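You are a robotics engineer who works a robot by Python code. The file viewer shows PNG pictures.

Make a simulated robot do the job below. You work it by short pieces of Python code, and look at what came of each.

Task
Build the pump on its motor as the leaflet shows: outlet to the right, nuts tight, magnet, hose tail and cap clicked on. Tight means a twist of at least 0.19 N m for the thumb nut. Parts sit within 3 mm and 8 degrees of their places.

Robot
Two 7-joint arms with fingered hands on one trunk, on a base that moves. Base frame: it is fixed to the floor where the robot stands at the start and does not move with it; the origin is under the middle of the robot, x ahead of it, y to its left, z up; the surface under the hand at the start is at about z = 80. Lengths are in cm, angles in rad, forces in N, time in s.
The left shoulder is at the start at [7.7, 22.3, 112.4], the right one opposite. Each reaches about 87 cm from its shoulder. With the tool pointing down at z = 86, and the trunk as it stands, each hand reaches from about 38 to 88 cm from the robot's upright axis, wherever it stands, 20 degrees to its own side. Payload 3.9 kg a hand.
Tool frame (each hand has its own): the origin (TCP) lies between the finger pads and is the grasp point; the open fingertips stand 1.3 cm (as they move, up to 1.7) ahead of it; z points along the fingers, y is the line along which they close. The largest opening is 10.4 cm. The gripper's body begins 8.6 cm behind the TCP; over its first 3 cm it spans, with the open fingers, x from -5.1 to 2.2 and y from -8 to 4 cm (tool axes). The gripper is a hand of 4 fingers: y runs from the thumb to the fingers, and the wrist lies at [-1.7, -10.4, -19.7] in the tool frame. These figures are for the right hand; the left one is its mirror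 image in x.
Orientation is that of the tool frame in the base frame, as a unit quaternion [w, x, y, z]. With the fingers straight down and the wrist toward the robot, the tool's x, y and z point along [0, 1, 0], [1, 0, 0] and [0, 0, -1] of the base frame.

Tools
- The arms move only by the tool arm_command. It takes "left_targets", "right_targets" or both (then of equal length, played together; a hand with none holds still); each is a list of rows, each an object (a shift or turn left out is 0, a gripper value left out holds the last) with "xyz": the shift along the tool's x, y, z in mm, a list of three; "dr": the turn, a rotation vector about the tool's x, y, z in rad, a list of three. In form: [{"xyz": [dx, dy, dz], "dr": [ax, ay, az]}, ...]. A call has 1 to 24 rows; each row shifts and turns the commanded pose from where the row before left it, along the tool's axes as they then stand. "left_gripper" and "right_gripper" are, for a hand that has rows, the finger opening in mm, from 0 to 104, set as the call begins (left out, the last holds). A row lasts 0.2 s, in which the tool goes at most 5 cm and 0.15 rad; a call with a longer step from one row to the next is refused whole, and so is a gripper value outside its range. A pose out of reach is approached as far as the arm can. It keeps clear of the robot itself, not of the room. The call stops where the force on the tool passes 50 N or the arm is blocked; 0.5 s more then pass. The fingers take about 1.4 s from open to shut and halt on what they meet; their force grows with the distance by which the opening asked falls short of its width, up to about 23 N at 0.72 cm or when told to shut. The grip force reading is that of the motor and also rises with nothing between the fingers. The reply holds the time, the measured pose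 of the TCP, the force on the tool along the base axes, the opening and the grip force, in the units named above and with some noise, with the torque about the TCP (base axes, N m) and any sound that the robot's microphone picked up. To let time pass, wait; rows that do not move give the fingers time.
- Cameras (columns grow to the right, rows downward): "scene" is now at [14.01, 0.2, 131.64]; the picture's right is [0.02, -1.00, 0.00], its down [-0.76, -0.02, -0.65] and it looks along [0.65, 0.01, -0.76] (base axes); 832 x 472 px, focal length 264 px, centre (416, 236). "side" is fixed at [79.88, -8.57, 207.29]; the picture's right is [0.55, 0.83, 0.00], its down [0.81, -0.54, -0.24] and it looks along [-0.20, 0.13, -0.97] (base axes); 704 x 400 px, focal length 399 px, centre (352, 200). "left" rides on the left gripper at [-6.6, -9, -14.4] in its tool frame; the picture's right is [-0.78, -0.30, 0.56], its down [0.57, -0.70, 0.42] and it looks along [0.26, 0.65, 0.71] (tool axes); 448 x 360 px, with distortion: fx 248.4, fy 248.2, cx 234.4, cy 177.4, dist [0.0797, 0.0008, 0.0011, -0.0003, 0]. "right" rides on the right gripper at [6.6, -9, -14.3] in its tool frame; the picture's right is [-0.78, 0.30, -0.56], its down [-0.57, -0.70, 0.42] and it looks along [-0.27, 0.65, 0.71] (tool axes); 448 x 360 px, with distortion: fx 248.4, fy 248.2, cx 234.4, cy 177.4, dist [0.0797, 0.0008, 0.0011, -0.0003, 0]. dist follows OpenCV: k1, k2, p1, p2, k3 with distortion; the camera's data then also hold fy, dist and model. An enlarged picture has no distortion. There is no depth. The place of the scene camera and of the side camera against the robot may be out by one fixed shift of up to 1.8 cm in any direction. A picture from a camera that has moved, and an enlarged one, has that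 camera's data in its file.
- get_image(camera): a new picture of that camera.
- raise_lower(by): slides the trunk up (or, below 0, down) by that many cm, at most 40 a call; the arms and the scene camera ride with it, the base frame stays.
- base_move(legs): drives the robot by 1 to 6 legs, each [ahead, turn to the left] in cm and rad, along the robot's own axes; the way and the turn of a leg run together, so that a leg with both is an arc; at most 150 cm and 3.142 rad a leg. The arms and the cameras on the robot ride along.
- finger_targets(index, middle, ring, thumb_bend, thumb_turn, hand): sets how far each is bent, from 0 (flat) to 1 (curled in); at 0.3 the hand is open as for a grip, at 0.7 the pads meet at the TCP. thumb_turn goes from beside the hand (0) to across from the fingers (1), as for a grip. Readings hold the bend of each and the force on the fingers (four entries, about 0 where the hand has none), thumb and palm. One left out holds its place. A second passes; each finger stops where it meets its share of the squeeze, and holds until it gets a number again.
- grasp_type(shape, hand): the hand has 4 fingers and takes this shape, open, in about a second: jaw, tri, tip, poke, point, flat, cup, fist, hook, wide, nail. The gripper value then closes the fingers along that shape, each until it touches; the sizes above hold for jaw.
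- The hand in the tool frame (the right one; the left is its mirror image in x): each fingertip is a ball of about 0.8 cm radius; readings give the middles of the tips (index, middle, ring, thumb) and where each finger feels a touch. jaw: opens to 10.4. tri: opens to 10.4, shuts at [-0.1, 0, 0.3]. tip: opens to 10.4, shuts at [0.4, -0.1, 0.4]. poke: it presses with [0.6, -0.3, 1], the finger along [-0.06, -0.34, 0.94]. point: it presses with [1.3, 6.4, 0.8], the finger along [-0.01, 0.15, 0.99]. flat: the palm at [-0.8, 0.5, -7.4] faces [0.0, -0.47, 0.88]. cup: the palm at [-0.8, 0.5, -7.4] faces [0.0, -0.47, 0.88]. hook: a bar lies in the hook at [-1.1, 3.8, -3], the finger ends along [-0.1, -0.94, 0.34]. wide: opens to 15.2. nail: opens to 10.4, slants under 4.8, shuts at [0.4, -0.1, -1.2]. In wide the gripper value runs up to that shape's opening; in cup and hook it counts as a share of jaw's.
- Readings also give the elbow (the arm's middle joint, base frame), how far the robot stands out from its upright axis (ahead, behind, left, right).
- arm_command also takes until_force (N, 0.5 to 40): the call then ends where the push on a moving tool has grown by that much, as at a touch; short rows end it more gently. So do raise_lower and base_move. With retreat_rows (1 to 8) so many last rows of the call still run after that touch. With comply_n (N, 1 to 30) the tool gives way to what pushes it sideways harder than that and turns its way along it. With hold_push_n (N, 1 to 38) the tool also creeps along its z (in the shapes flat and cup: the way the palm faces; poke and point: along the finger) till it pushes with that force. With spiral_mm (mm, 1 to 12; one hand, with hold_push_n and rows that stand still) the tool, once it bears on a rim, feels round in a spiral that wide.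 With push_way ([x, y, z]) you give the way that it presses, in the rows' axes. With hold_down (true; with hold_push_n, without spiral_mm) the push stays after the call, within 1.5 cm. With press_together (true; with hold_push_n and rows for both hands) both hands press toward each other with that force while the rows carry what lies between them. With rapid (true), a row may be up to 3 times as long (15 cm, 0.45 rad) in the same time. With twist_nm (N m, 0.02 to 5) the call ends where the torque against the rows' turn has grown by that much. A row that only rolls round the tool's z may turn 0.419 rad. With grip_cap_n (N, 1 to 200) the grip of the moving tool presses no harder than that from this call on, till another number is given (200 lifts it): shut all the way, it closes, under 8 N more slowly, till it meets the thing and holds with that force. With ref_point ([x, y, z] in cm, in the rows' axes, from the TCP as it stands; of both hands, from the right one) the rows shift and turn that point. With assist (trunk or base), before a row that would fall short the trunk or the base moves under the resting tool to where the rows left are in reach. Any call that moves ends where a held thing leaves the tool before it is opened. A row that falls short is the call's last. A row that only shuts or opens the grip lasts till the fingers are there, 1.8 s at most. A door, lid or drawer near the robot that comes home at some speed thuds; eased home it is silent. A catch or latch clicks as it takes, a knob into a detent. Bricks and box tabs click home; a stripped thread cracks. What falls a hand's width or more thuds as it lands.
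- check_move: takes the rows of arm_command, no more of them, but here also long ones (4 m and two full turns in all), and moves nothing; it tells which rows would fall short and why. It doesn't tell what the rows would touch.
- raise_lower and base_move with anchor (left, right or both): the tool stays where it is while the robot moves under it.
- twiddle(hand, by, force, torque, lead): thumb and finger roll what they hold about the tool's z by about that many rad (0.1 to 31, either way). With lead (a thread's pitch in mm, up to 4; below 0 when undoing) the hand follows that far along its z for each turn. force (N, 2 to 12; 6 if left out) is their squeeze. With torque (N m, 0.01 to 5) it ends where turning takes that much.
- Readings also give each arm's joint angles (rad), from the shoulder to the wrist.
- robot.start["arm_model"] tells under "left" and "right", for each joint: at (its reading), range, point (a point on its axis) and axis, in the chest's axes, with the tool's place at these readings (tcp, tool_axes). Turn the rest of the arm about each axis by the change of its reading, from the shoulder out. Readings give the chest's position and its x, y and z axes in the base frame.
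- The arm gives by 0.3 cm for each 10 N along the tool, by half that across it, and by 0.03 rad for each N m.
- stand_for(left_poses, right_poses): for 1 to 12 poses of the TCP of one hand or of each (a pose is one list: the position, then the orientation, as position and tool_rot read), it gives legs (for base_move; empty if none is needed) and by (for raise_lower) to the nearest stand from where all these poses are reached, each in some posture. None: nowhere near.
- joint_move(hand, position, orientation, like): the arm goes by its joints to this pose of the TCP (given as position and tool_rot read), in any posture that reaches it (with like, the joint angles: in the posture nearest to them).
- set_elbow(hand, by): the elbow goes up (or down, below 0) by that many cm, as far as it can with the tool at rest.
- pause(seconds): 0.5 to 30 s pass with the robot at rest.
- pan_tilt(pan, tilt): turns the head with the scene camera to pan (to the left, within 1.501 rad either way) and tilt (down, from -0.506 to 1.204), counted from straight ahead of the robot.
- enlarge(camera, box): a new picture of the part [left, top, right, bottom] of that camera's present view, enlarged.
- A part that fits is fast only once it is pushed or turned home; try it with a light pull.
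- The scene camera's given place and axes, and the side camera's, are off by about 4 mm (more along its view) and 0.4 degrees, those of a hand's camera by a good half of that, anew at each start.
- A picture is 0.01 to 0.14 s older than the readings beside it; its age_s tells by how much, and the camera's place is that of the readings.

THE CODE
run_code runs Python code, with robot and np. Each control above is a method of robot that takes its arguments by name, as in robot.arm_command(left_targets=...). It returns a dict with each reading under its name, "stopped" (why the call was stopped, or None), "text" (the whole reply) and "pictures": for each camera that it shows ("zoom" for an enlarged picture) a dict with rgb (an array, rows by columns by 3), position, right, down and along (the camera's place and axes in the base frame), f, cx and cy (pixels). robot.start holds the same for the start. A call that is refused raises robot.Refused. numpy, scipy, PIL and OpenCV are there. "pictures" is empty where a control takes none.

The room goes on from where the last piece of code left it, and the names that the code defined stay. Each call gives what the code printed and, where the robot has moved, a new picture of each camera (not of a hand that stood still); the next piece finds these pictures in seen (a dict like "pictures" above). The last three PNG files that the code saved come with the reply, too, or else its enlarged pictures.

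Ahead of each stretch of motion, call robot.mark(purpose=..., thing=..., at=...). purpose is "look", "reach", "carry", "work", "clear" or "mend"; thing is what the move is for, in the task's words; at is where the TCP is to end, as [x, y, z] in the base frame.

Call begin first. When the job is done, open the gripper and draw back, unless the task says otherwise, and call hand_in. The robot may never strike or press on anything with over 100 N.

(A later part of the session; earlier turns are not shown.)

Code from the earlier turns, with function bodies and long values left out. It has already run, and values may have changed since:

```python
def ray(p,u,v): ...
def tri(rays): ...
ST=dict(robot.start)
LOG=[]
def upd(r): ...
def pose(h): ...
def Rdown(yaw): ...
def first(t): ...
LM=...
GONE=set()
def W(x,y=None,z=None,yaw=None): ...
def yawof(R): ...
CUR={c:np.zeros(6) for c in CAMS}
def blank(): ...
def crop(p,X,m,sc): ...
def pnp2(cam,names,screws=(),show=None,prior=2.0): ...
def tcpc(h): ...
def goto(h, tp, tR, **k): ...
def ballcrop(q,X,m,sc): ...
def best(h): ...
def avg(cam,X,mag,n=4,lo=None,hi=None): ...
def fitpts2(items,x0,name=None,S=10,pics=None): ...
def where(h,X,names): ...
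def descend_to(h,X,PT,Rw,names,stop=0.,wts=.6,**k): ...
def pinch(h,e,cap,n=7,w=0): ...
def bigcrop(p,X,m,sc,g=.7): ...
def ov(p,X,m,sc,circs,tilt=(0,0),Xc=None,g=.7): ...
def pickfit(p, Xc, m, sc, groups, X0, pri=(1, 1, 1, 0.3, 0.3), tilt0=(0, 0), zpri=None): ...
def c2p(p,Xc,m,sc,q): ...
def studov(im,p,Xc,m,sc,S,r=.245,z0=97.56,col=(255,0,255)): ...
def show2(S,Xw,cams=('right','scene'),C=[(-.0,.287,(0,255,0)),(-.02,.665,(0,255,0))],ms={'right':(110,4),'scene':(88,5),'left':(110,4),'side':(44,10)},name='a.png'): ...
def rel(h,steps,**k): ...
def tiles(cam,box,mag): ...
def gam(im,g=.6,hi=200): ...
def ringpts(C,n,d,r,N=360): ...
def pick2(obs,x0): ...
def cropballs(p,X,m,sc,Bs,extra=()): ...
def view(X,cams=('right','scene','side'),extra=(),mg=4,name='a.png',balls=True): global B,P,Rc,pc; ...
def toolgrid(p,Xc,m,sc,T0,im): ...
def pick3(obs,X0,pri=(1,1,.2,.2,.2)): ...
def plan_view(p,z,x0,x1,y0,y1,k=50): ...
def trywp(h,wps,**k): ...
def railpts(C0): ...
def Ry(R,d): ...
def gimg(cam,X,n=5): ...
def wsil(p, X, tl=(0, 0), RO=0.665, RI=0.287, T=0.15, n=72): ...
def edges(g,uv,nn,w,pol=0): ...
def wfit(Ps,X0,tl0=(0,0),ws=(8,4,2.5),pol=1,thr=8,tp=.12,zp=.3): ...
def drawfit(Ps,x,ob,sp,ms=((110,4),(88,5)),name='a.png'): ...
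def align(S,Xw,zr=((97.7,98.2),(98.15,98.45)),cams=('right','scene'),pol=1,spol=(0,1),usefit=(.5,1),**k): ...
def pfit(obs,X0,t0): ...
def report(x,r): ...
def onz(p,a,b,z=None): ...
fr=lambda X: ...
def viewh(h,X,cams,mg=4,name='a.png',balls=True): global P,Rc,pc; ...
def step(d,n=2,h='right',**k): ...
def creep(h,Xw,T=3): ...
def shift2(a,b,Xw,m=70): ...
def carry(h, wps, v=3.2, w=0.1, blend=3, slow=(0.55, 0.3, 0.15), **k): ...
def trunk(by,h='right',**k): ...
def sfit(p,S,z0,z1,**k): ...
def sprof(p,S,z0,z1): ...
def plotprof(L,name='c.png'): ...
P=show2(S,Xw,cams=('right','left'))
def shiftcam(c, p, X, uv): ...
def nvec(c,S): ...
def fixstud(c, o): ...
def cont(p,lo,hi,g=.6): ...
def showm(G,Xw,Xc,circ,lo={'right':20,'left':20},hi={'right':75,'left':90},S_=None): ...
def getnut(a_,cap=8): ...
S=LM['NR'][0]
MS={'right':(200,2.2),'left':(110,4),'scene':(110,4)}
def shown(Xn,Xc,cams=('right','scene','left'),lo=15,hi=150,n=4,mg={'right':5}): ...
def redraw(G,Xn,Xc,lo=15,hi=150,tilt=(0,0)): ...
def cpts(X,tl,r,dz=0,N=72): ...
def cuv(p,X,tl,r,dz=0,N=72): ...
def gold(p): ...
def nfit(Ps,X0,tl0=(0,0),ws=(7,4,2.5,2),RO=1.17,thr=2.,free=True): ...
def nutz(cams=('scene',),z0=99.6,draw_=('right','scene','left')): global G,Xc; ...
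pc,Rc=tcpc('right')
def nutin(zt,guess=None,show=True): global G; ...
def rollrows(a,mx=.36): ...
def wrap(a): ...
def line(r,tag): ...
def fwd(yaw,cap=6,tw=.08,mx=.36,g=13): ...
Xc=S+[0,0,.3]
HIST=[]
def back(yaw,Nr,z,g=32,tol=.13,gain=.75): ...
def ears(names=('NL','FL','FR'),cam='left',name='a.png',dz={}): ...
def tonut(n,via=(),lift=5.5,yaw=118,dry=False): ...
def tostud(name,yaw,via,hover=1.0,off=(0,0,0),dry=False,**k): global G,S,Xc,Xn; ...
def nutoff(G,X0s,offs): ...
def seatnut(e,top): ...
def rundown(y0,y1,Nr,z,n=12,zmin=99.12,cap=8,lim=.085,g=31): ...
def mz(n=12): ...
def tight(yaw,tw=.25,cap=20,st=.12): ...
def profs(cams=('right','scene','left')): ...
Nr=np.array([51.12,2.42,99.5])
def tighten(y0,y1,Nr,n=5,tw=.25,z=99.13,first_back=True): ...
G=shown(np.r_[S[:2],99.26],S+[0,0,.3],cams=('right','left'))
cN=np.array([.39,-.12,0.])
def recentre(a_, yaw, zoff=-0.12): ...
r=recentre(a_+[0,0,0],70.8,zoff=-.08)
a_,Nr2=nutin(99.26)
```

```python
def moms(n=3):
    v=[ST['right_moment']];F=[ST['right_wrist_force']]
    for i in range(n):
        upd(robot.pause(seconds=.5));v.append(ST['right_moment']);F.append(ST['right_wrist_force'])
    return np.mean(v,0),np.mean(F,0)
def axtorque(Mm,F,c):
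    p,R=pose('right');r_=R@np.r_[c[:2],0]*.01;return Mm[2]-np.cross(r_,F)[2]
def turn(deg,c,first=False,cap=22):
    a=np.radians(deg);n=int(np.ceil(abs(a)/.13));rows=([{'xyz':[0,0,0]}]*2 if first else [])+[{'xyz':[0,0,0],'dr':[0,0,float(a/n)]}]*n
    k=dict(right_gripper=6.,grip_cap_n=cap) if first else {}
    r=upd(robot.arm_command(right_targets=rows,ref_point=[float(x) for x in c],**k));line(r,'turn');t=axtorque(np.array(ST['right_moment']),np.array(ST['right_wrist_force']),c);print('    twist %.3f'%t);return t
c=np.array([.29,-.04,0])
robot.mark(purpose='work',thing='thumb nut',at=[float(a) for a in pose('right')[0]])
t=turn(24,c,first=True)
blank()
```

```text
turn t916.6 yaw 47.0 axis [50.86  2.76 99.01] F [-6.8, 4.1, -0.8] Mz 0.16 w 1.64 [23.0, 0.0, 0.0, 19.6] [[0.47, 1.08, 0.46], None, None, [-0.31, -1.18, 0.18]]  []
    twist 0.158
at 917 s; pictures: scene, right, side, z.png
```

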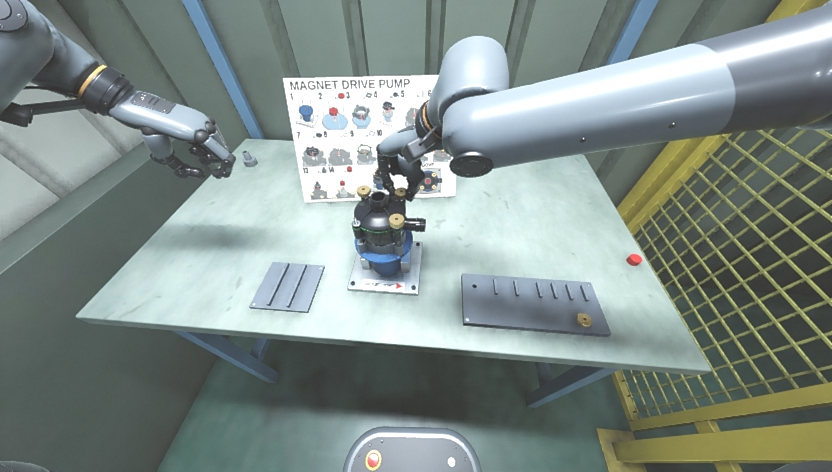

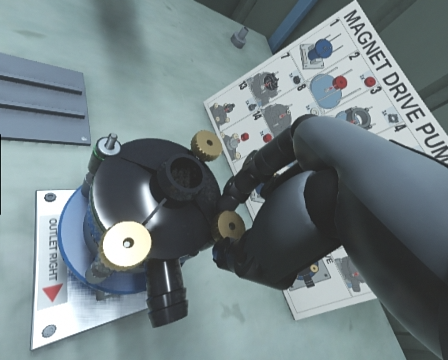

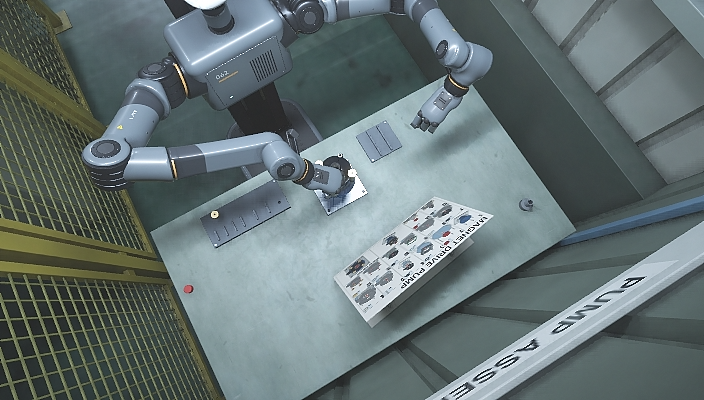

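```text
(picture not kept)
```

```python
def turn(deg,c,first=False,cap=None,sh=(0,0)):
    a=np.radians(deg);n=int(np.ceil(abs(a)/.12));rows=([{'xyz':[0,0,0]}]*2 if first else [])+[{'xyz':[float(sh[0])*10/n,float(sh[1])*10/n,0],'dr':[0,0,float(a/n)]}]*n
    k=dict(right_gripper=6.,grip_cap_n=cap) if cap else {}
    r=upd(robot.arm_command(right_targets=rows,ref_point=[float(x) for x in c],**k));line(r,'turn');p,R=pose('right');t=axtorque(np.array(ST['right_moment']),np.array(ST['right_wrist_force']),c);print('    twist %.3f'%t,'F tool',(R.T@ST['right_wrist_force']).round(1));return t
t=turn(24,c,cap=17,sh=(-.13,0))
blank()
```

```text
turn t917.9 yaw 22.3 axis [51.46  2.13 99.12] F [1.7, -1.6, -0.3] Mz 0.04 w 1.65 [15.3, 0.1, 0.0, 14.8] [[0.81, 0.85, 0.44], None, None, [0.31, -1.32, 0.29]]  []
    twist 0.042 F tool [-2.1  1.   0.3]
at 918 s; pictures: scene, right, side, z.png
```

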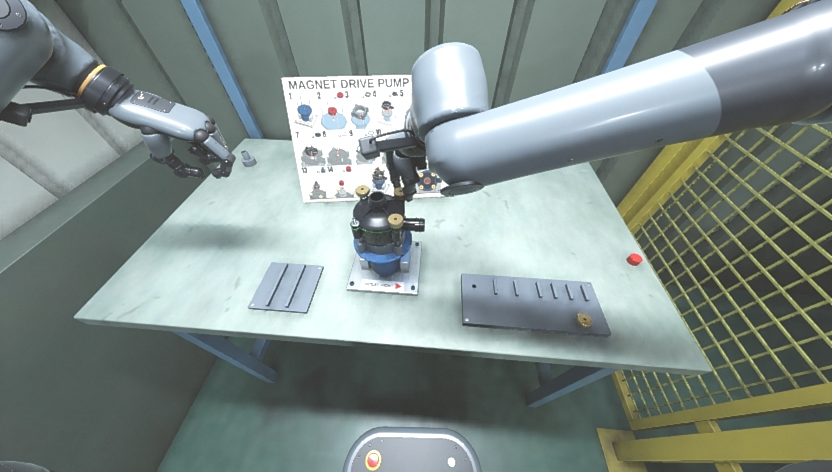

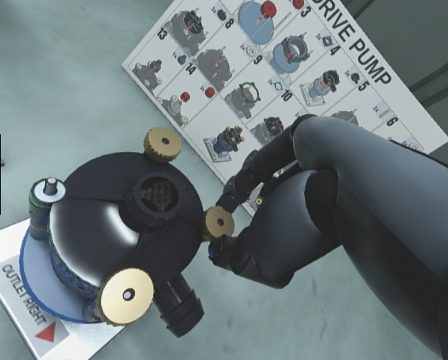

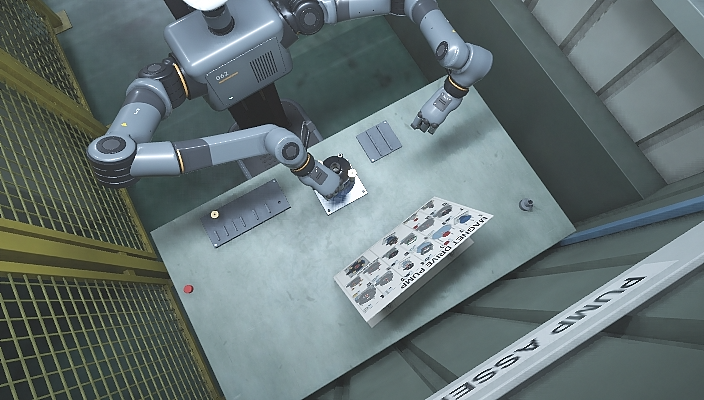

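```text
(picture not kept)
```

```python
known=('left_','right_','clock','trunk travel','robot x','stands out','chest','head pan','right joints')
for L in LOG:
    if L.get('clock',0)>480:
        ex=[l for l in L['text'].split('\n') if not l.startswith(known) and 'stopped in row' not in l]
        if ex: print(L['clock'],ex)
for L in LOG[-9:]: print(L['clock'],L['chest position'],L['right_position'],L['right_fingertips'][0],L['right_fingertips'][3],L['right_moment'])
zt=nutz(z0=99.26,draw_=('scene','left'))
```

```text
525.5 ['fingers rolled: 6.301', 'strokes: 5']
585.6 ['fingers rolled: 6.964', 'strokes: 10']
897.9 [-0.03, 0.04, 110.73] [51.58, 2.68, 99.09] [0.93, 2.23, 0.41] [-0.01, -2.49, 0.27] [-0.01, -0.01, -0.02]
901.7 [-0.02, 0.12, 111.0] [51.34, 2.11, 98.9] [0.79, 1.28, 0.4] [-0.31, -1.58, 0.3] [0.03, -0.02, 0.11]
904.6 [-0.11, 0.08, 110.76] [51.56, 2.48, 99.11] [0.84, 2.18, 0.37] [-0.01, -2.36, 0.24] [-0.03, 0.01, -0.06]
909.2 [0.0, -0.19, 110.83] [51.51, 1.34, 99.16] [0.78, 1.06, 0.29] [-0.75, -0.95, 0.0] [-0.03, -0.07, -0.05]
911.7 [-0.03, -0.04, 110.68] [51.5, 1.61, 99.01] [0.91, 2.24, 0.33] [-0.02, -2.58, 0.41] [0.01, -0.03, 0.01]
913.7 [-0.03, -0.06, 110.67] [51.21, 2.95, 99.13] [0.91, 2.24, 0.33] [-0.02, -2.58, 0.41] [-0.02, 0.03, -0.02]
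914.4 [-0.04, -0.06, 110.72] [51.51, 2.34, 99.09] [0.91, 2.24, 0.33] [-0.02, -2.58, 0.41] [-0.02, 0.0, 0.02]
916.6 [-0.09, 0.11, 110.81] [51.23, 2.58, 99.01] [0.85, 1.37, 0.42] [-0.42, -1.7, 0.24] [-0.03, -0.01, 0.16]
917.9 [0.02, -0.08, 110.72] [51.72, 1.81, 99.12] [0.85, 1.37, 0.42] [-0.08, -1.78, 0.29] [0.01, -0.05, 0.04]
nut top [51.172  2.36  99.185] tilt [ 0.2 -0.2] r 1.171 n [[50, 33]] med 0.25
scene top z on the stud axis 99.265 side [ 0.003 -0.039]
at 918 s; pictures: a.png
```

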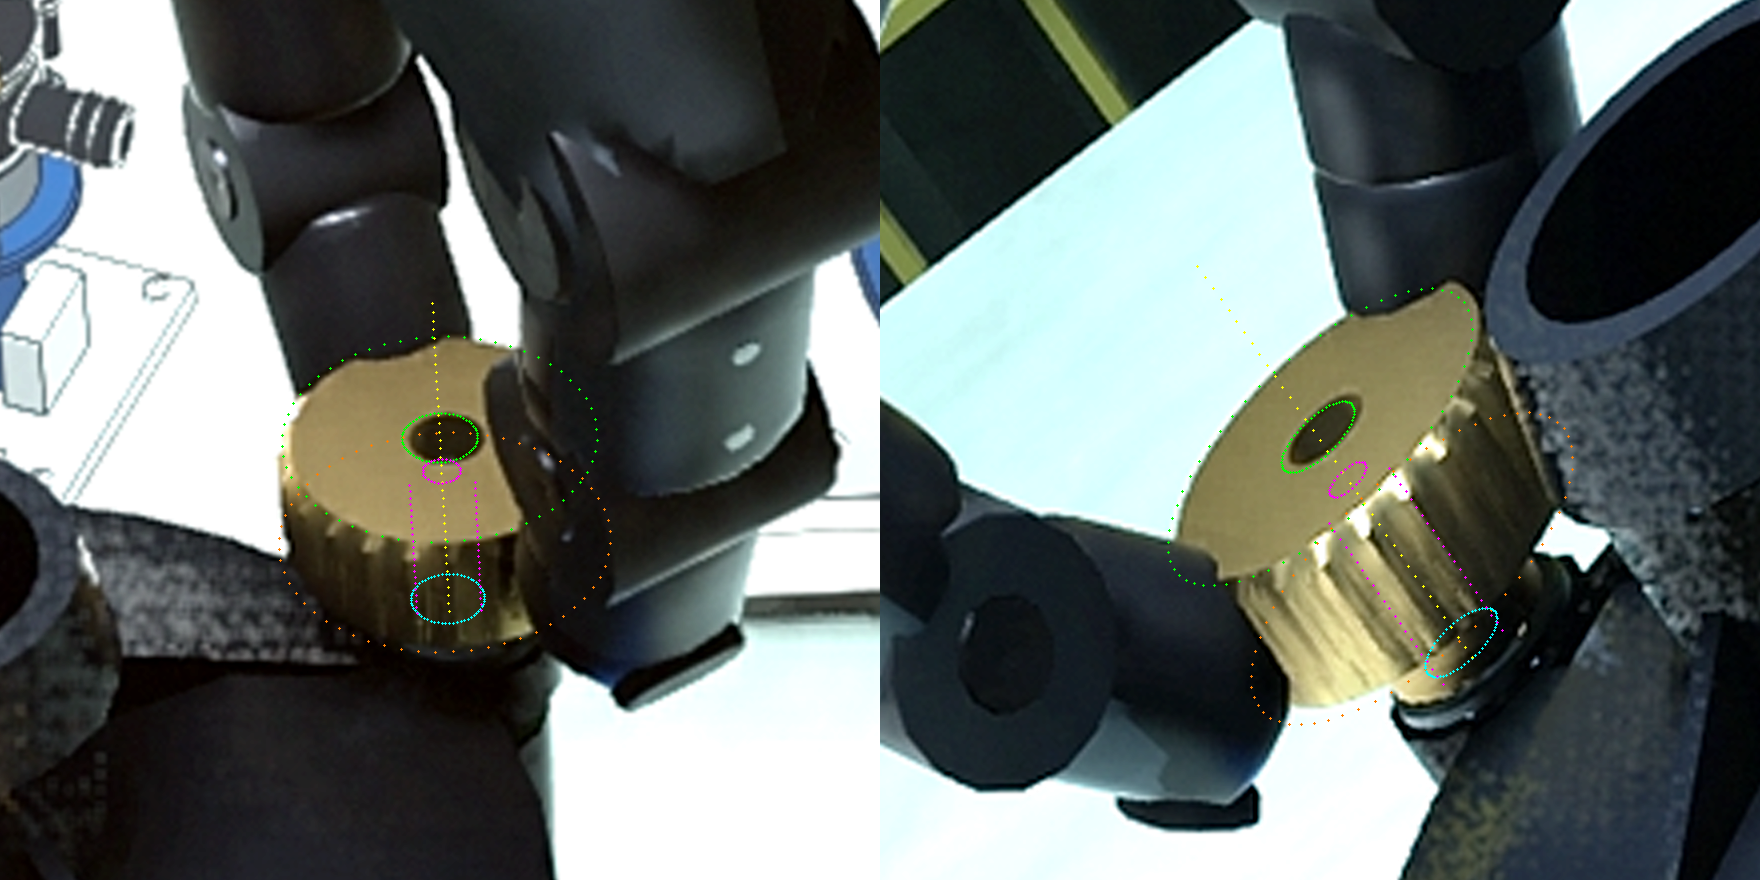

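```python
OFF=np.array([.35,-.05,.1])
a_=tonut('n4',via=[W(np.array([48.,-6,105.]),Rdown(65)),W(np.array([38.5,-24,98.]),Rdown(105))])
```

```text
18 every row is in reach
t 922.8 stopped None ["right joints allow a turn about the tool's z of: [0.873, -2.094]"] chest [-0.02, -0.18, 110.86]
right [ 35.03 -31.22  85.22] yaw 118.24 z-ax [-0.002 -0.007] F [-0.2, 0.4, -0.9] M [0.01, 0.0, 0.0] w 3.16 gf 0.0 [0.1, 0.2, 0.0, 0.1, 0.0, 0.0]
   tips [[0.94, 2.19, 0.4], [-1.06, -0.43, -4.64], [-3.02, -0.72, -5.41], [0.01, -2.47, 0.34]] bend [0.59, 0.93, 0.95, 0.58, 1.0] q [1.34, 1.87, -1.57, 2.21, 2.37, -1.24, -1.73] []
pnp [] d [0. 0. 0.] [0. 0. 0.] res sig None
in tool: cam [ 0.403 -0.191  1.864] read [ 0.426 -0.273  1.927]
at 923 s; pictures: scene, right, side, a.png
```

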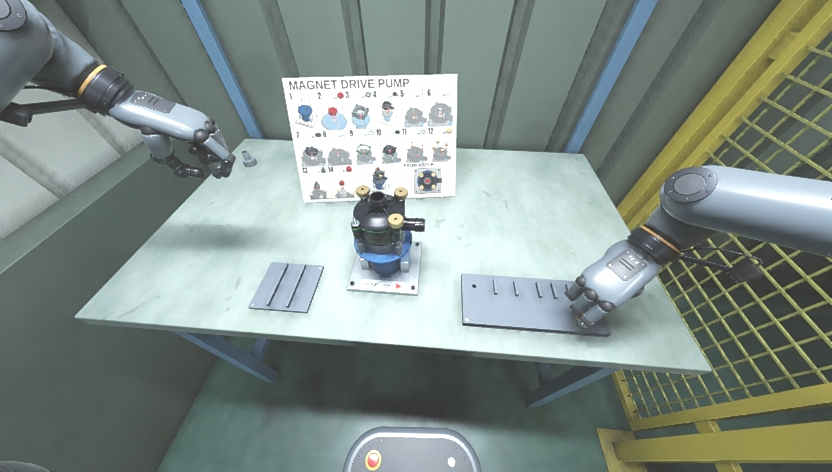

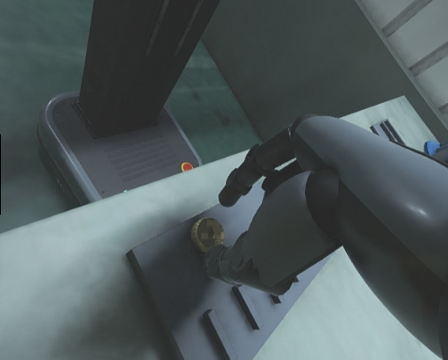

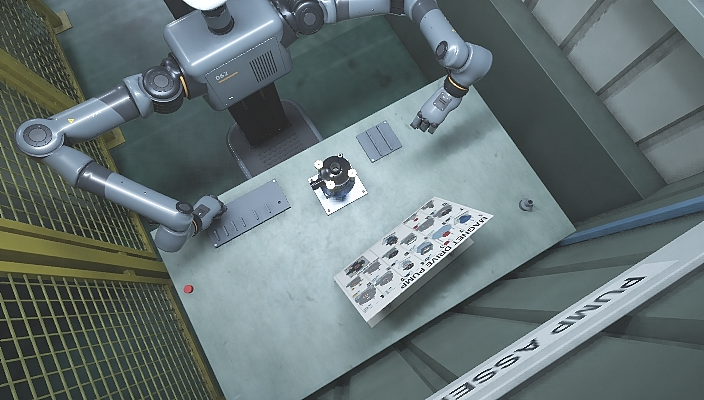

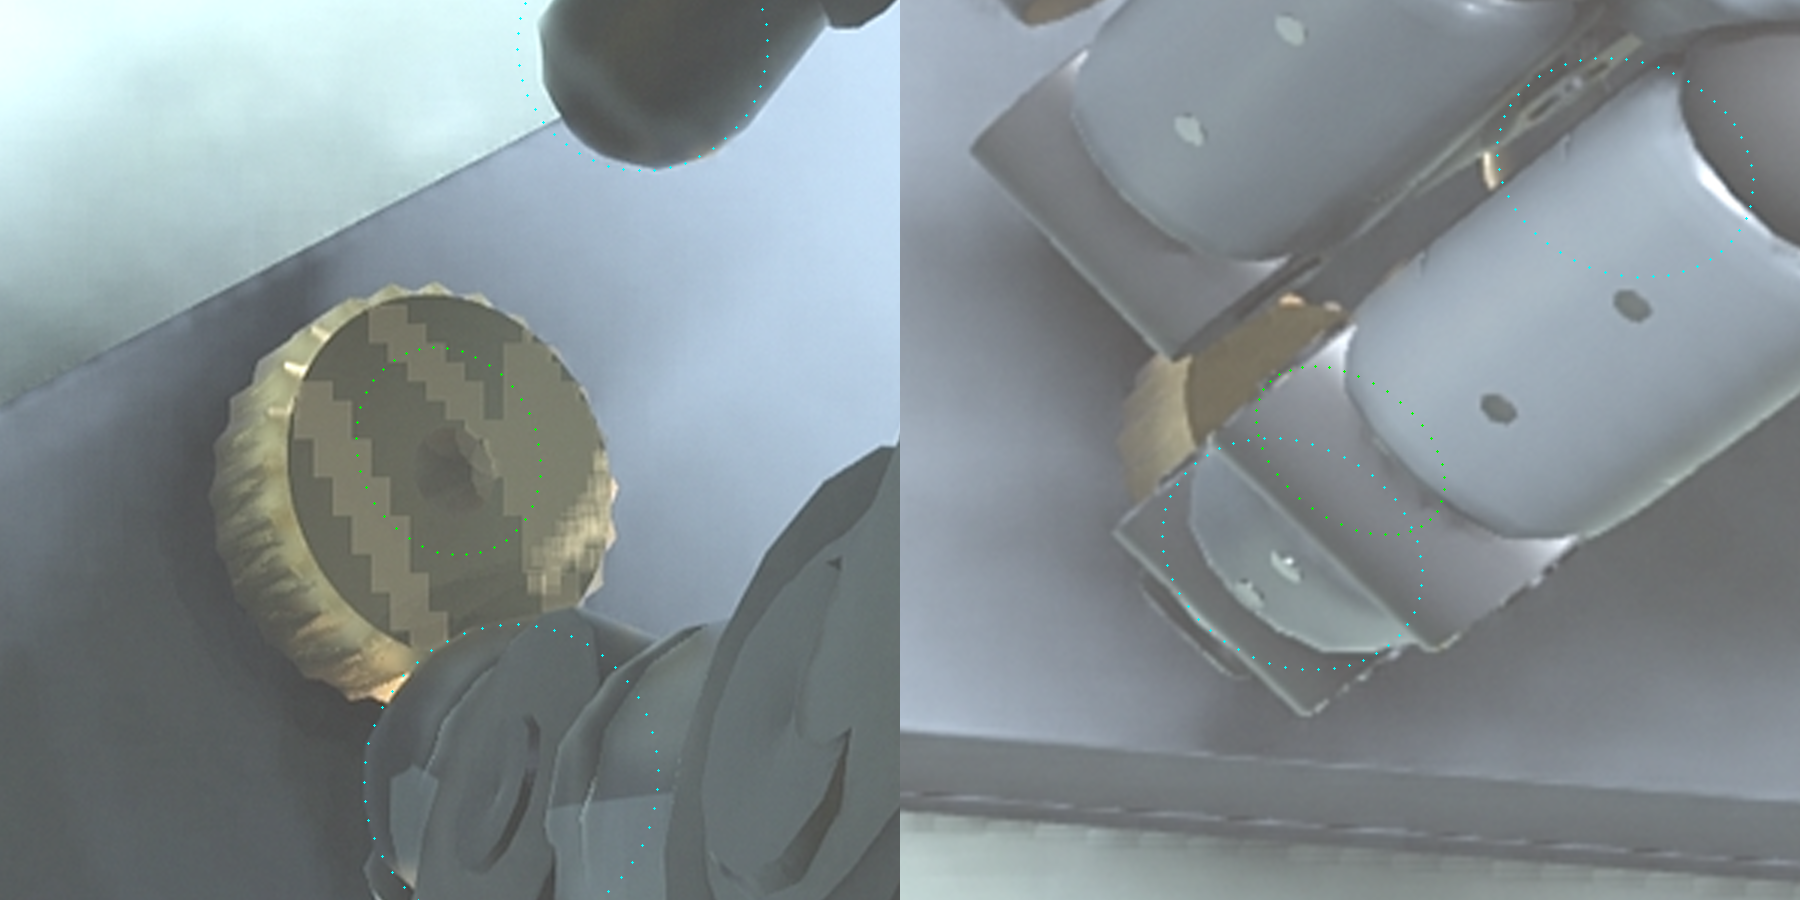

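```python
X=LM['n4'][0];Y=onz(P['right'],c2p(P['right'],X,150,3,(456,472)),83.29);a_=Rc.T@(Y-pc);print(Y-X,a_)
getnut(a_)
GONE.add('n4')
assert min(ST['right_finger forces'][0],ST['right_finger forces'][4])>3
OFF=np.array([.25,.05,.07])
tostud('NL',48,[W(np.array([40.,-16,105.]),Rdown(88)),W(np.array([44.6,6,105.5]),Rdown(52))],off=(0.05,-.1,0),cams=('right','left'))
profs(('right','left'))
```

```text
[ 0.135 -0.044 -0.007] [ 0.305 -0.294  1.871]
t 924.0 stopped None ["right joints allow a turn about the tool's z of: [1.047, -2.094]"] chest [0.02, -0.19, 110.85]
right [ 35.37 -31.5   83.05] yaw 118.24 z-ax [-0.002 -0.007] F [0.2, 0.3, -1.1] M [0.03, -0.03, 0.04] w 3.16 gf 0.1 [0.1, 0.1, 0.0, 0.1, 0.1, 0.1]
   tips [[0.94, 2.19, 0.4], [-1.06, -0.43, -4.64], [-3.02, -0.72, -5.41], [0.01, -2.47, 0.34]] bend [0.59, 0.93, 0.95, 0.58, 1.0] q [1.3, 1.84, -1.59, 2.18, 2.34, -1.2, -1.75] []
t 925.5 stopped None ["right joints allow a turn about the tool's z of: [1.047, -2.094]"] chest [0.0, -0.18, 110.85]
right [ 35.36 -31.5   83.05] yaw 118.38 z-ax [-0.002 -0.009] F [0.2, -0.2, 0.5] M [0.01, 0.0, -0.01] w 2.01 gf 7.9 [7.5, 0.0, 0.0, 0.1, 7.6, 0.0]
   tips [[0.8, 1.66, 0.32], [-1.08, -0.41, -5.18], [-3.01, -0.7, -6.0], [-0.09, -1.86, 0.11]] bend [0.64, 0.97, 0.99, 0.61, 1.0] q [1.3, 1.84, -1.59, 2.18, 2.34, -1.2, -1.75] [('right_mean force', [-0.19, -0.09, 0.13]), ('right_touch', [[0.61, 1.13, 0.45], None, None, [0.16, -1.32, 0.24]])]
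t 929.8 stopped None ["right joints allow a turn about the tool's z of: [2.443, -3.491]"] chest [-0.02, 0.09, 110.65]
right [ 45.25   9.82 101.71] yaw 47.80 z-ax [-0.003  0.003] F [-0.6, -0.7, -0.2] M [-0.01, 0.0, 0.0] w 1.89 gf 8.4 [7.0, 0.0, 0.0, 0.1, 6.9, 0.1]
   tips [[0.8, 1.66, 0.32], [-1.06, -0.33, -5.6], [-2.92, -0.49, -6.44], [-0.06, -1.9, 0.32]] bend [0.64, 1.0, 1.0, 0.62, 1.0] q [1.94, 0.95, -1.54, 2.22, 1.39, -0.87, 1.02] [('right_touch', [[0.61, 1.13, 0.42], None, None, [0.19, -1.23, 0.26]])]
[ 44.786   9.758 101.775] [0.183 0.024 2.843]
right [-0.241  0.97   0.   ]
left [0.997 0.072 0.   ]
at 930 s; pictures: scene, right, side, a.png, c.png
```

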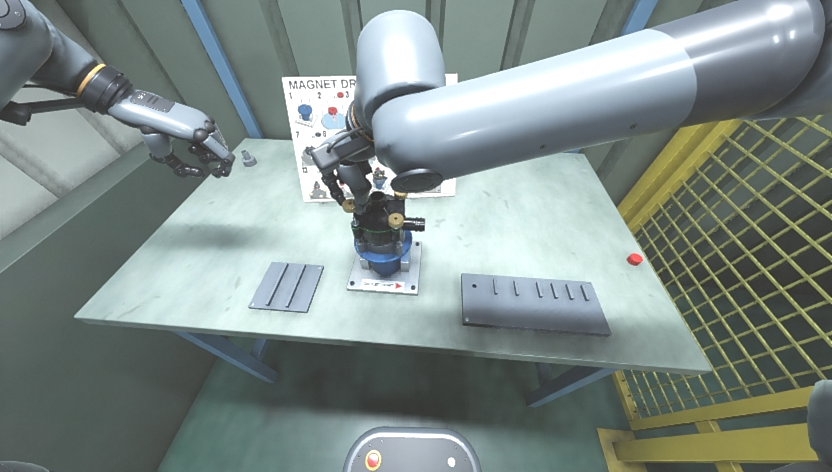

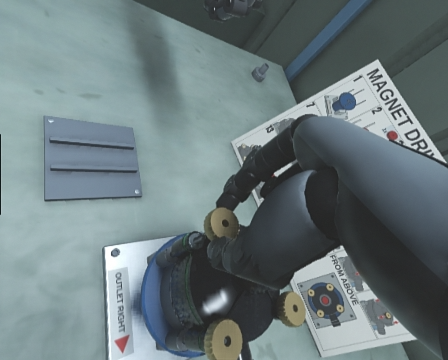

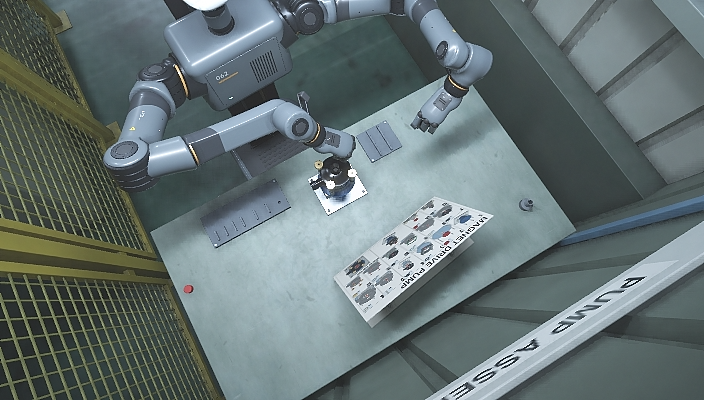

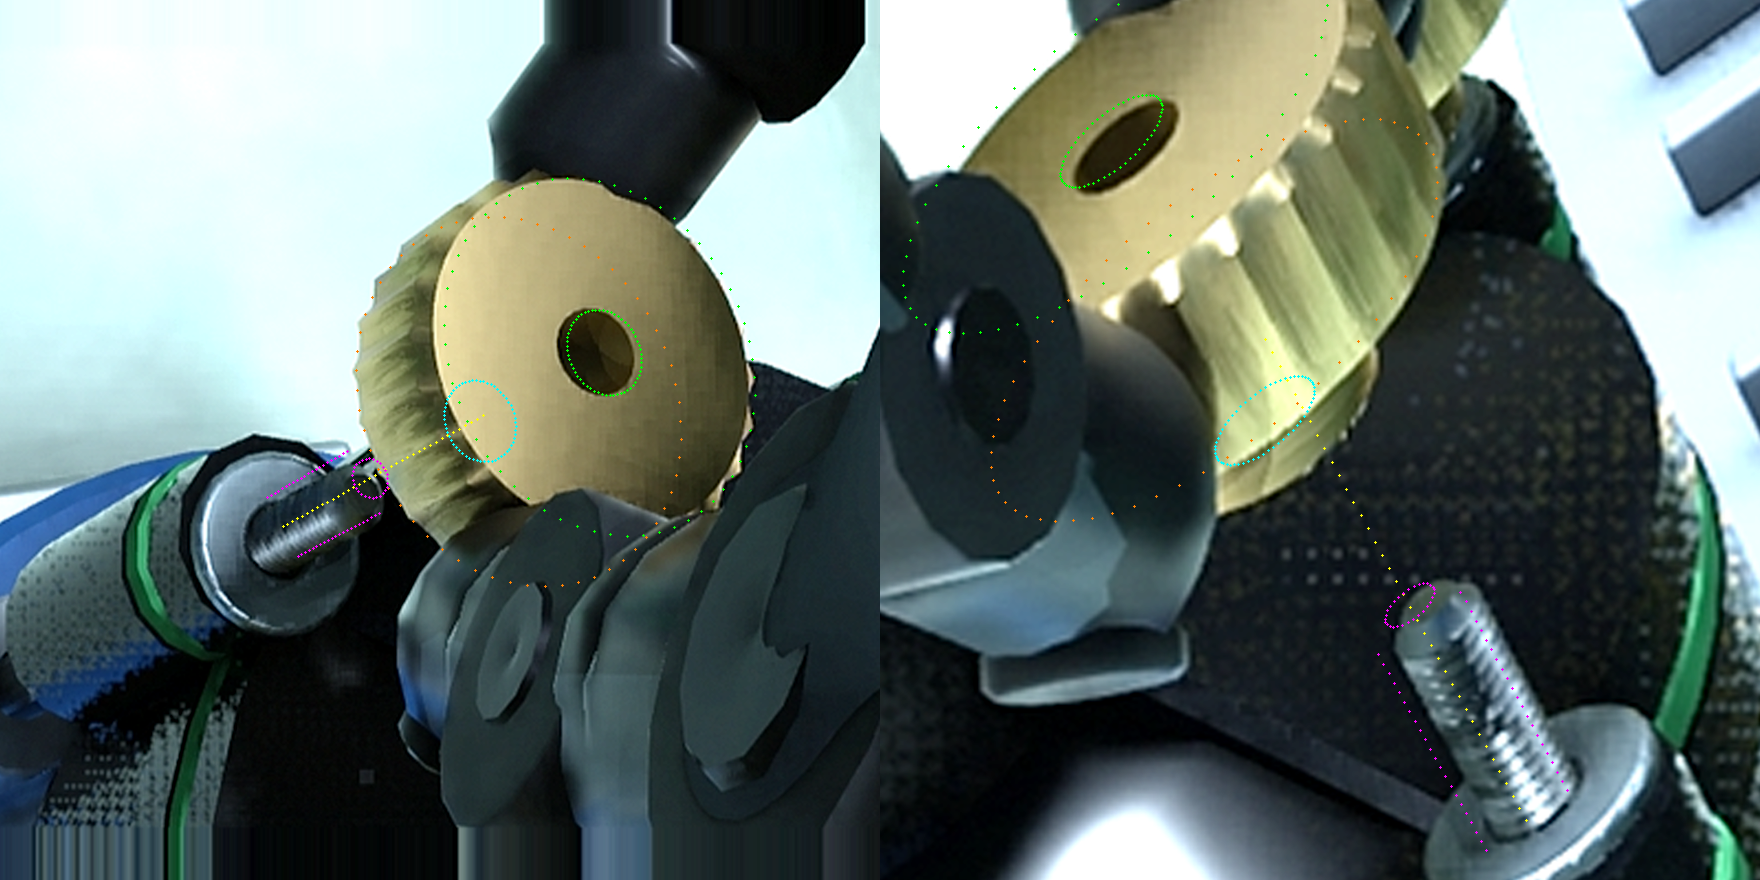

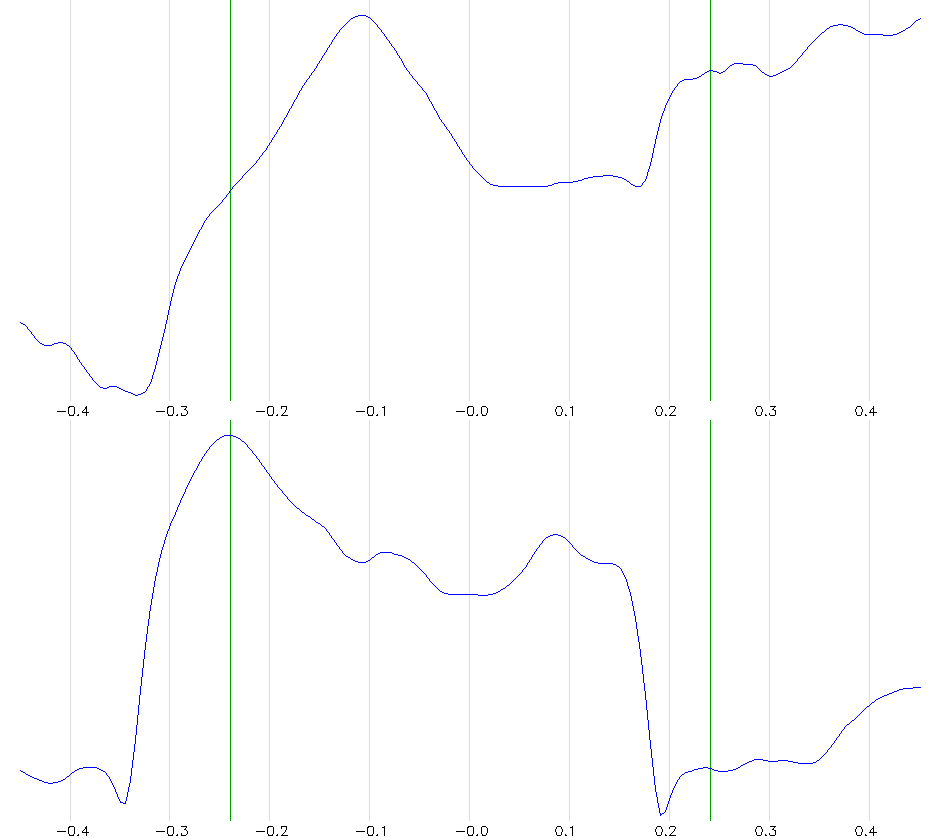

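```python
X0,g_=tri([ray(G['right'],*c2p(G['right'],Xc,*MS['right'],(596,352))),ray(G['left'],*c2p(G['left'],Xc,*MS['left'],(1126-880,148)))]);print(X0,g_)
X0s={c:onz(G[c],c2p(G[c],Xc,*MS[c],uv),101.75) for c,uv in(('right',(596,352)),('left',(246,148)))}
e,xs=nutoff(G,X0s,{'right':-.06,'left':-.075})
redraw(G,xs['left'][:3],Xc,tilt=xs['left'][3:5])
```

```text
[ 44.748   9.782 101.723] [np.float64(0.00926702056534655), np.float64(0.009267020565336122)]
nut top [ 44.542   9.734 102.013] tilt [-1.2 -0.8] r 1.148 n [[72, 36]] med 0.18
nut top [ 44.721  10.033 101.842] tilt [-1.2 -0.7] r 1.168 n [[50, 36]] med 0.15
nut bottom - stud [0.225 0.095] per view [0.038 0.231] tilt [-1.2 -0.8]
at 930 s; pictures: a.png
```

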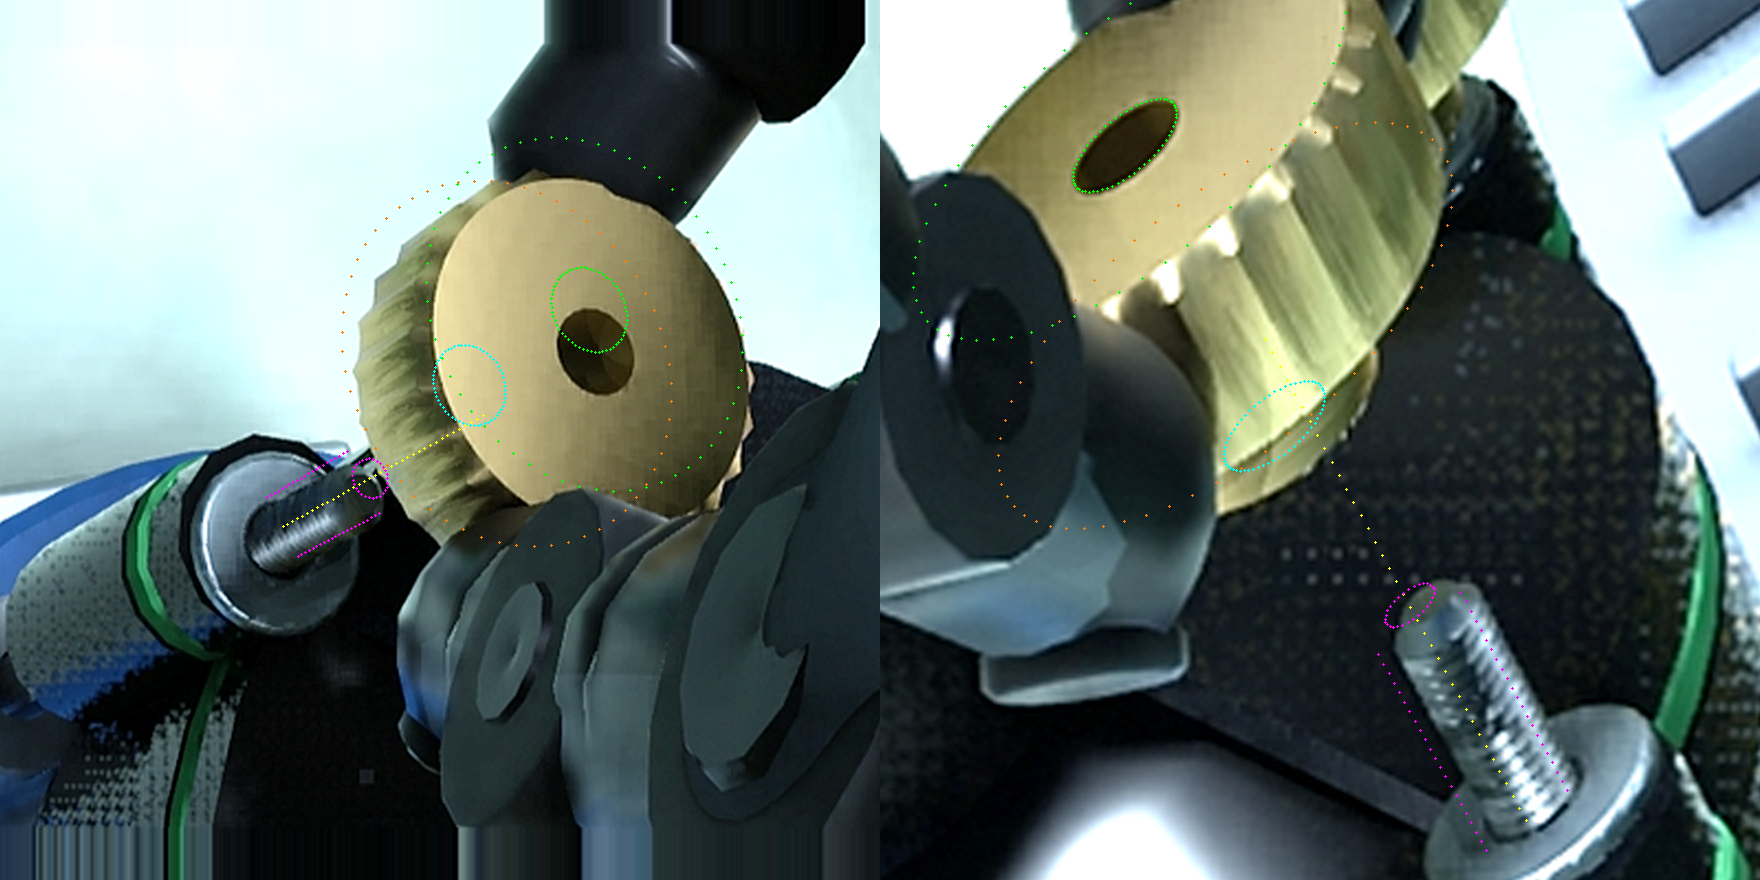

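```python
p0=pose('right')[0];d=np.r_[-e,0]
robot.mark(purpose='carry',thing='thumb nut',at=[float(a) for a in p0+d+[0,0,-2.2]])
r=rel('right',[d+[0,0,-.4],[0,0,-.45],[0,0,-.25],[0,0,-.2],[0,0,-.2],[0,0,-.25],[0,0,-.2]]+[[0,0,-.1]]*6,until_force=3)
print('moved',pose('right')[0]-p0)
fixstud('left',-.075);fixstud('right',-.06)
zt=nutz(cams=('left',),z0=99.6,draw_=('left','right'))
p,R=pose('right');T=ST.get('right_touch');print('axis',p+R@cN,'touch mid',(np.array(T[0])+T[3])/2)
for yw in (1,88): print(first(robot.check_move(right_targets=[{'xyz':[0,0,0],'dr':[0,0,float(np.radians(48-yw))]}])['text']))
```

```text
t 933.1 stopped stopped in row 13 (right hand): the force on the tool changed by as much as was asked; the commanded pose now lies on the row's line, as far along as the tool got ["right joints allow a turn about the tool's z of: [2.269, -3.665]", "stopped in row 13 (right hand): the force on the tool changed by as much as was asked; the commanded pose now lies on the row's line, as far along as the tool got"] chest [-0.06, 0.08, 110.64]
right [45.23  9.68 99.39] yaw 47.80 z-ax [-0.002  0.001] F [-0.8, -0.2, 1.5] M [0.01, 0.01, 0.0] w 1.93 gf 7.6 [7.3, 0.0, 0.0, 0.1, 8.0, 0.0]
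   tips [[0.71, 1.57, 0.39], [-1.06, -0.33, -5.6], [-2.92, -0.49, -6.44], [-0.06, -1.9, 0.32]] bend [0.64, 1.0, 1.0, 0.62, 1.0] q [1.89, 0.94, -1.57, 2.24, 1.3, -0.86, 1.07] [('right_touch', [[0.58, 0.99, 0.29], None, None, [0.13, -1.32, 0.27]])]
moved [-0.02 -0.14 -2.32]
nut top [44.594  9.869 99.619] tilt [-0.   0.1] r 1.169 n [[47, 36]] med 0.19
left top z on the stud axis 99.549 side [0. 0.]
axis [44.86   9.853 99.391] touch mid [ 0.355 -0.165  0.28 ]
every row is in reach
every row is in reach
at 933 s; pictures: scene, right, side, a.png
```

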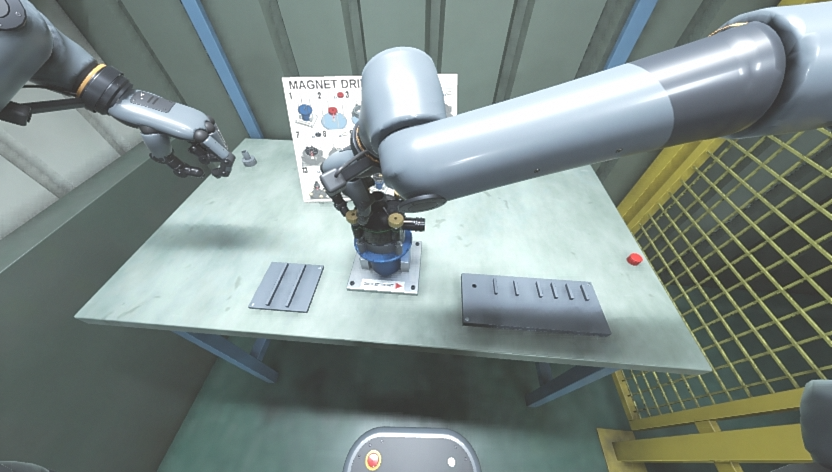

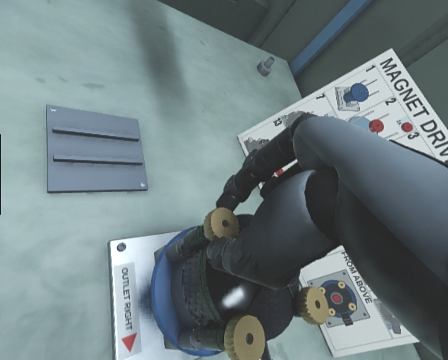

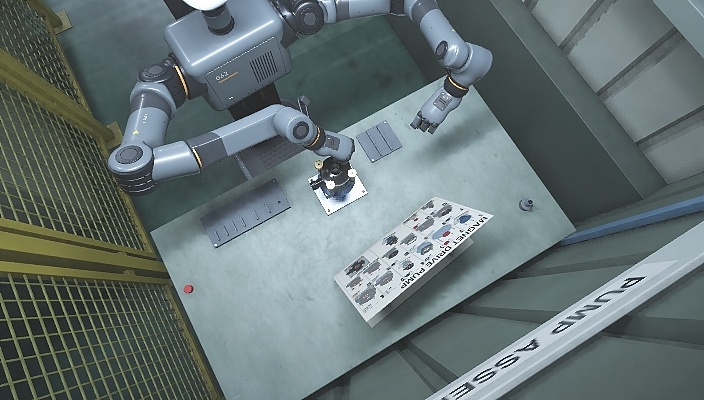

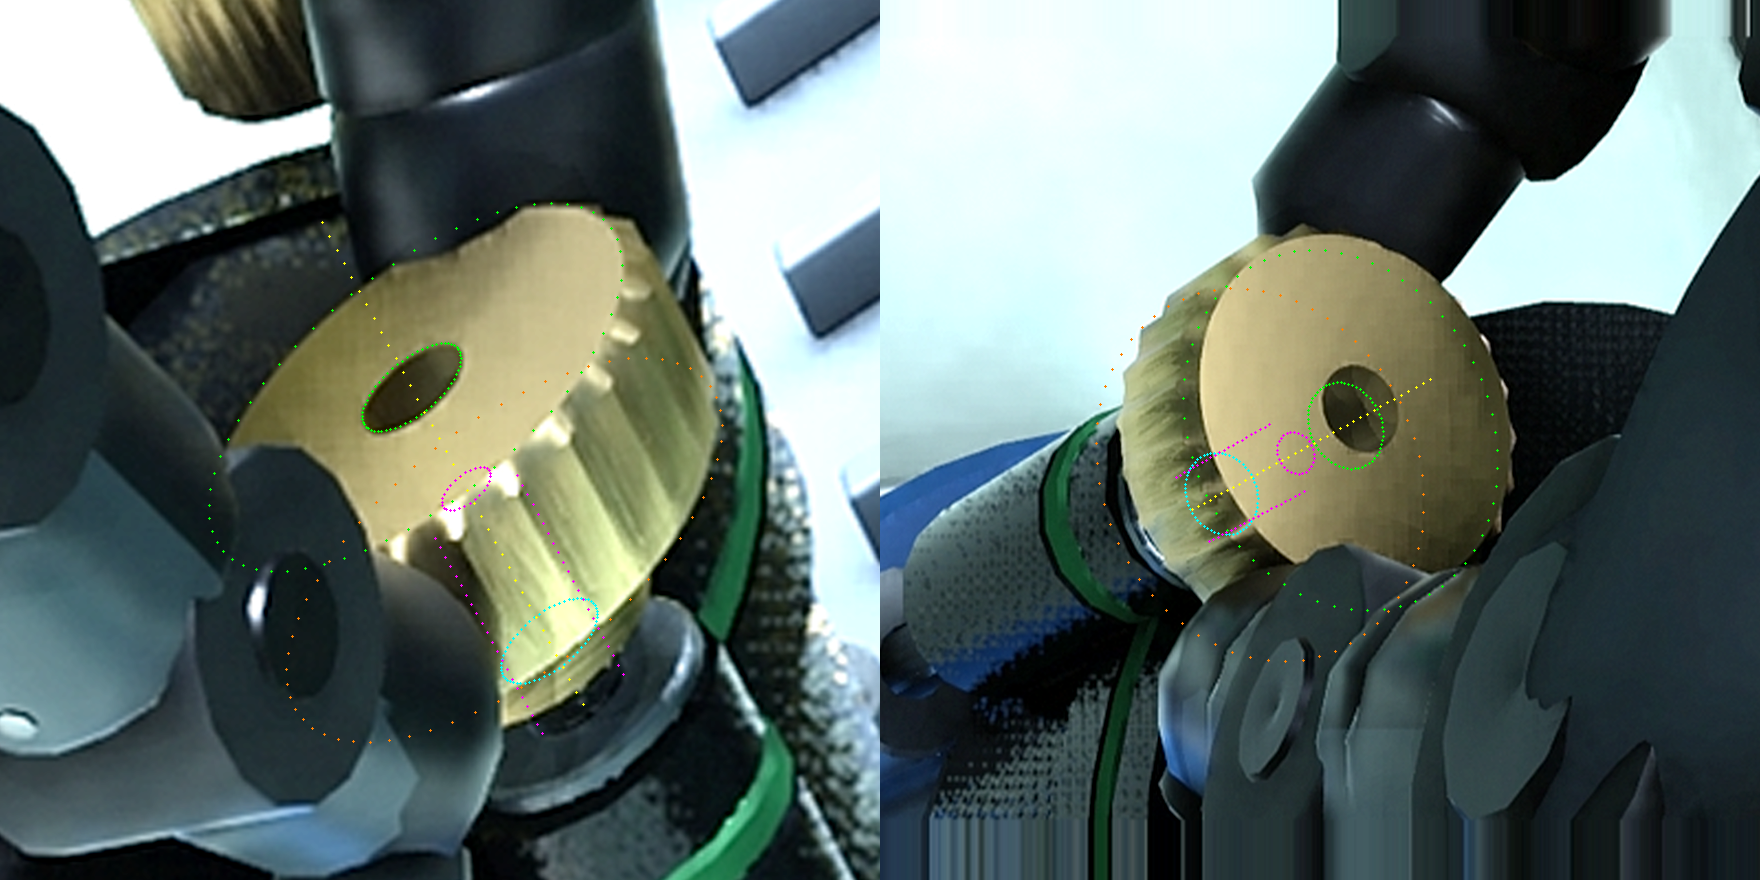

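```python
cN=np.array([.39,-.12,0.])
t=robot.check_move(right_targets=[{'xyz':[0,0,0],'dr':[0,0,float(np.radians(48+10))]}])['text'];print(first(t));assert 'every row is in reach' in t
Nr=np.array([44.8,9.82,99.5]);p,R=pose('right');HIST[:]=[p+R@cN]
robot.mark(purpose='work',thing='thumb nut',at=[float(Nr[0]),float(Nr[1]),99.15])
r=fwd(-10,cap=8,mx=.3,tw=.1,g=10)
assert max(ST['right_finger forces'][1:3])<1
k=rundown(77,-10,Nr,99.46,n=6);print(k)
G=shown(np.r_[S[:2],99.6-.017*(k+1)],S+[0,0,.3],cams=('right','left'))
```

```text
every row is in reach
fwd  t934.7 yaw -10.1 axis [44.81  9.74 99.42] F [-2.3, -1.0, 0.3] Mz 0.03 w 1.89 [6.8, 0.0, 0.0, 8.7] [[0.57, 0.99, 0.44], None, None, [0.06, -1.38, 0.3]]  []
back t937.3 yaw 77.5 axis [44.89  9.8  99.38] F [0.4, -0.7, 0.2] Mz 0.02 w 3.13 [0.1, 0.0, 0.0, 0.0] None  []
fwd  t939.6 yaw -10.5 axis [44.8   9.7  99.42] F [-2.2, -0.5, -0.1] Mz 0.02 w 2.24 [4.8, 0.1, 0.1, 7.2] [[0.7, 0.93, 0.34], None, None, [-0.03, -1.33, 0.22]]  []
back t942.3 yaw 77.4 axis [44.64  9.54 99.34] F [-0.3, 0.0, 0.5] Mz 0.0 w 3.22 [0.1, 0.0, 0.0, 0.1] None  []
fwd  t944.6 yaw -10.5 axis [44.69  9.64 99.31] F [-2.2, -0.2, -0.4] Mz 0.07 w 2.18 [5.2, 0.0, 0.1, 6.9] [[0.67, 0.94, 0.28], None, None, [0.01, -1.21, 0.29]]  []
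back t947.4 yaw 77.4 axis [44.77  9.93 99.31] F [-0.9, -1.2, 0.7] Mz -0.01 w 3.09 [0.0, 0.0, 0.1, 0.1] None  []
fwd  t949.7 yaw -10.0 axis [44.71  9.79 99.19] F [-2.4, -2.7, 1.0] Mz 0.06 w 1.91 [5.1, 0.0, 0.0, 7.3] [[0.72, 1.01, 0.4], None, None, [0.01, -1.31, 0.28]]  []
back t952.4 yaw 77.0 axis [44.71  9.94 99.52] F [1.0, 0.6, 0.9] Mz 0.0 w 3.19 [0.1, 0.1, 0.0, 0.0] None  []
fwd  t954.6 yaw -9.8 axis [44.64  9.72 99.53] F [-2.7, -2.9, 0.1] Mz 0.04 w 2.26 [4.6, 0.0, 0.0, 7.8] [[0.69, 1.0, 0.24], None, None, [0.01, -1.36, 0.2]]  []
back t957.7 yaw 77.0 axis [44.8   9.81 99.39] F [0.4, 0.1, 0.6] Mz 0.04 w 3.02 [0.0, 0.1, 0.1, 0.0] None  []
fwd  t960.2 yaw -10.4 axis [44.73  9.83 99.37] F [-2.6, -3.9, 0.6] Mz 0.03 w 2.01 [5.4, 0.0, 0.0, 9.1] [[0.7, 1.01, 0.36], None, None, [-0.14, -1.3, 0.34]]  []
back t963.8 yaw 77.0 axis [44.8   9.87 99.28] F [0.5, -0.3, 1.2] Mz 0.02 w 3.27 [0.0, 0.1, 0.0, 0.0] None  []
fwd  t966.0 yaw -10.0 axis [44.74  9.74 99.34] F [-2.6, -3.7, 0.5] Mz 0.03 w 2.16 [4.9, 0.0, 0.0, 7.4] [[0.62, 1.05, 0.29], None, None, [-0.15, -1.29, 0.33]]  []
6
at 966 s; pictures: scene, right, side, a.png
```

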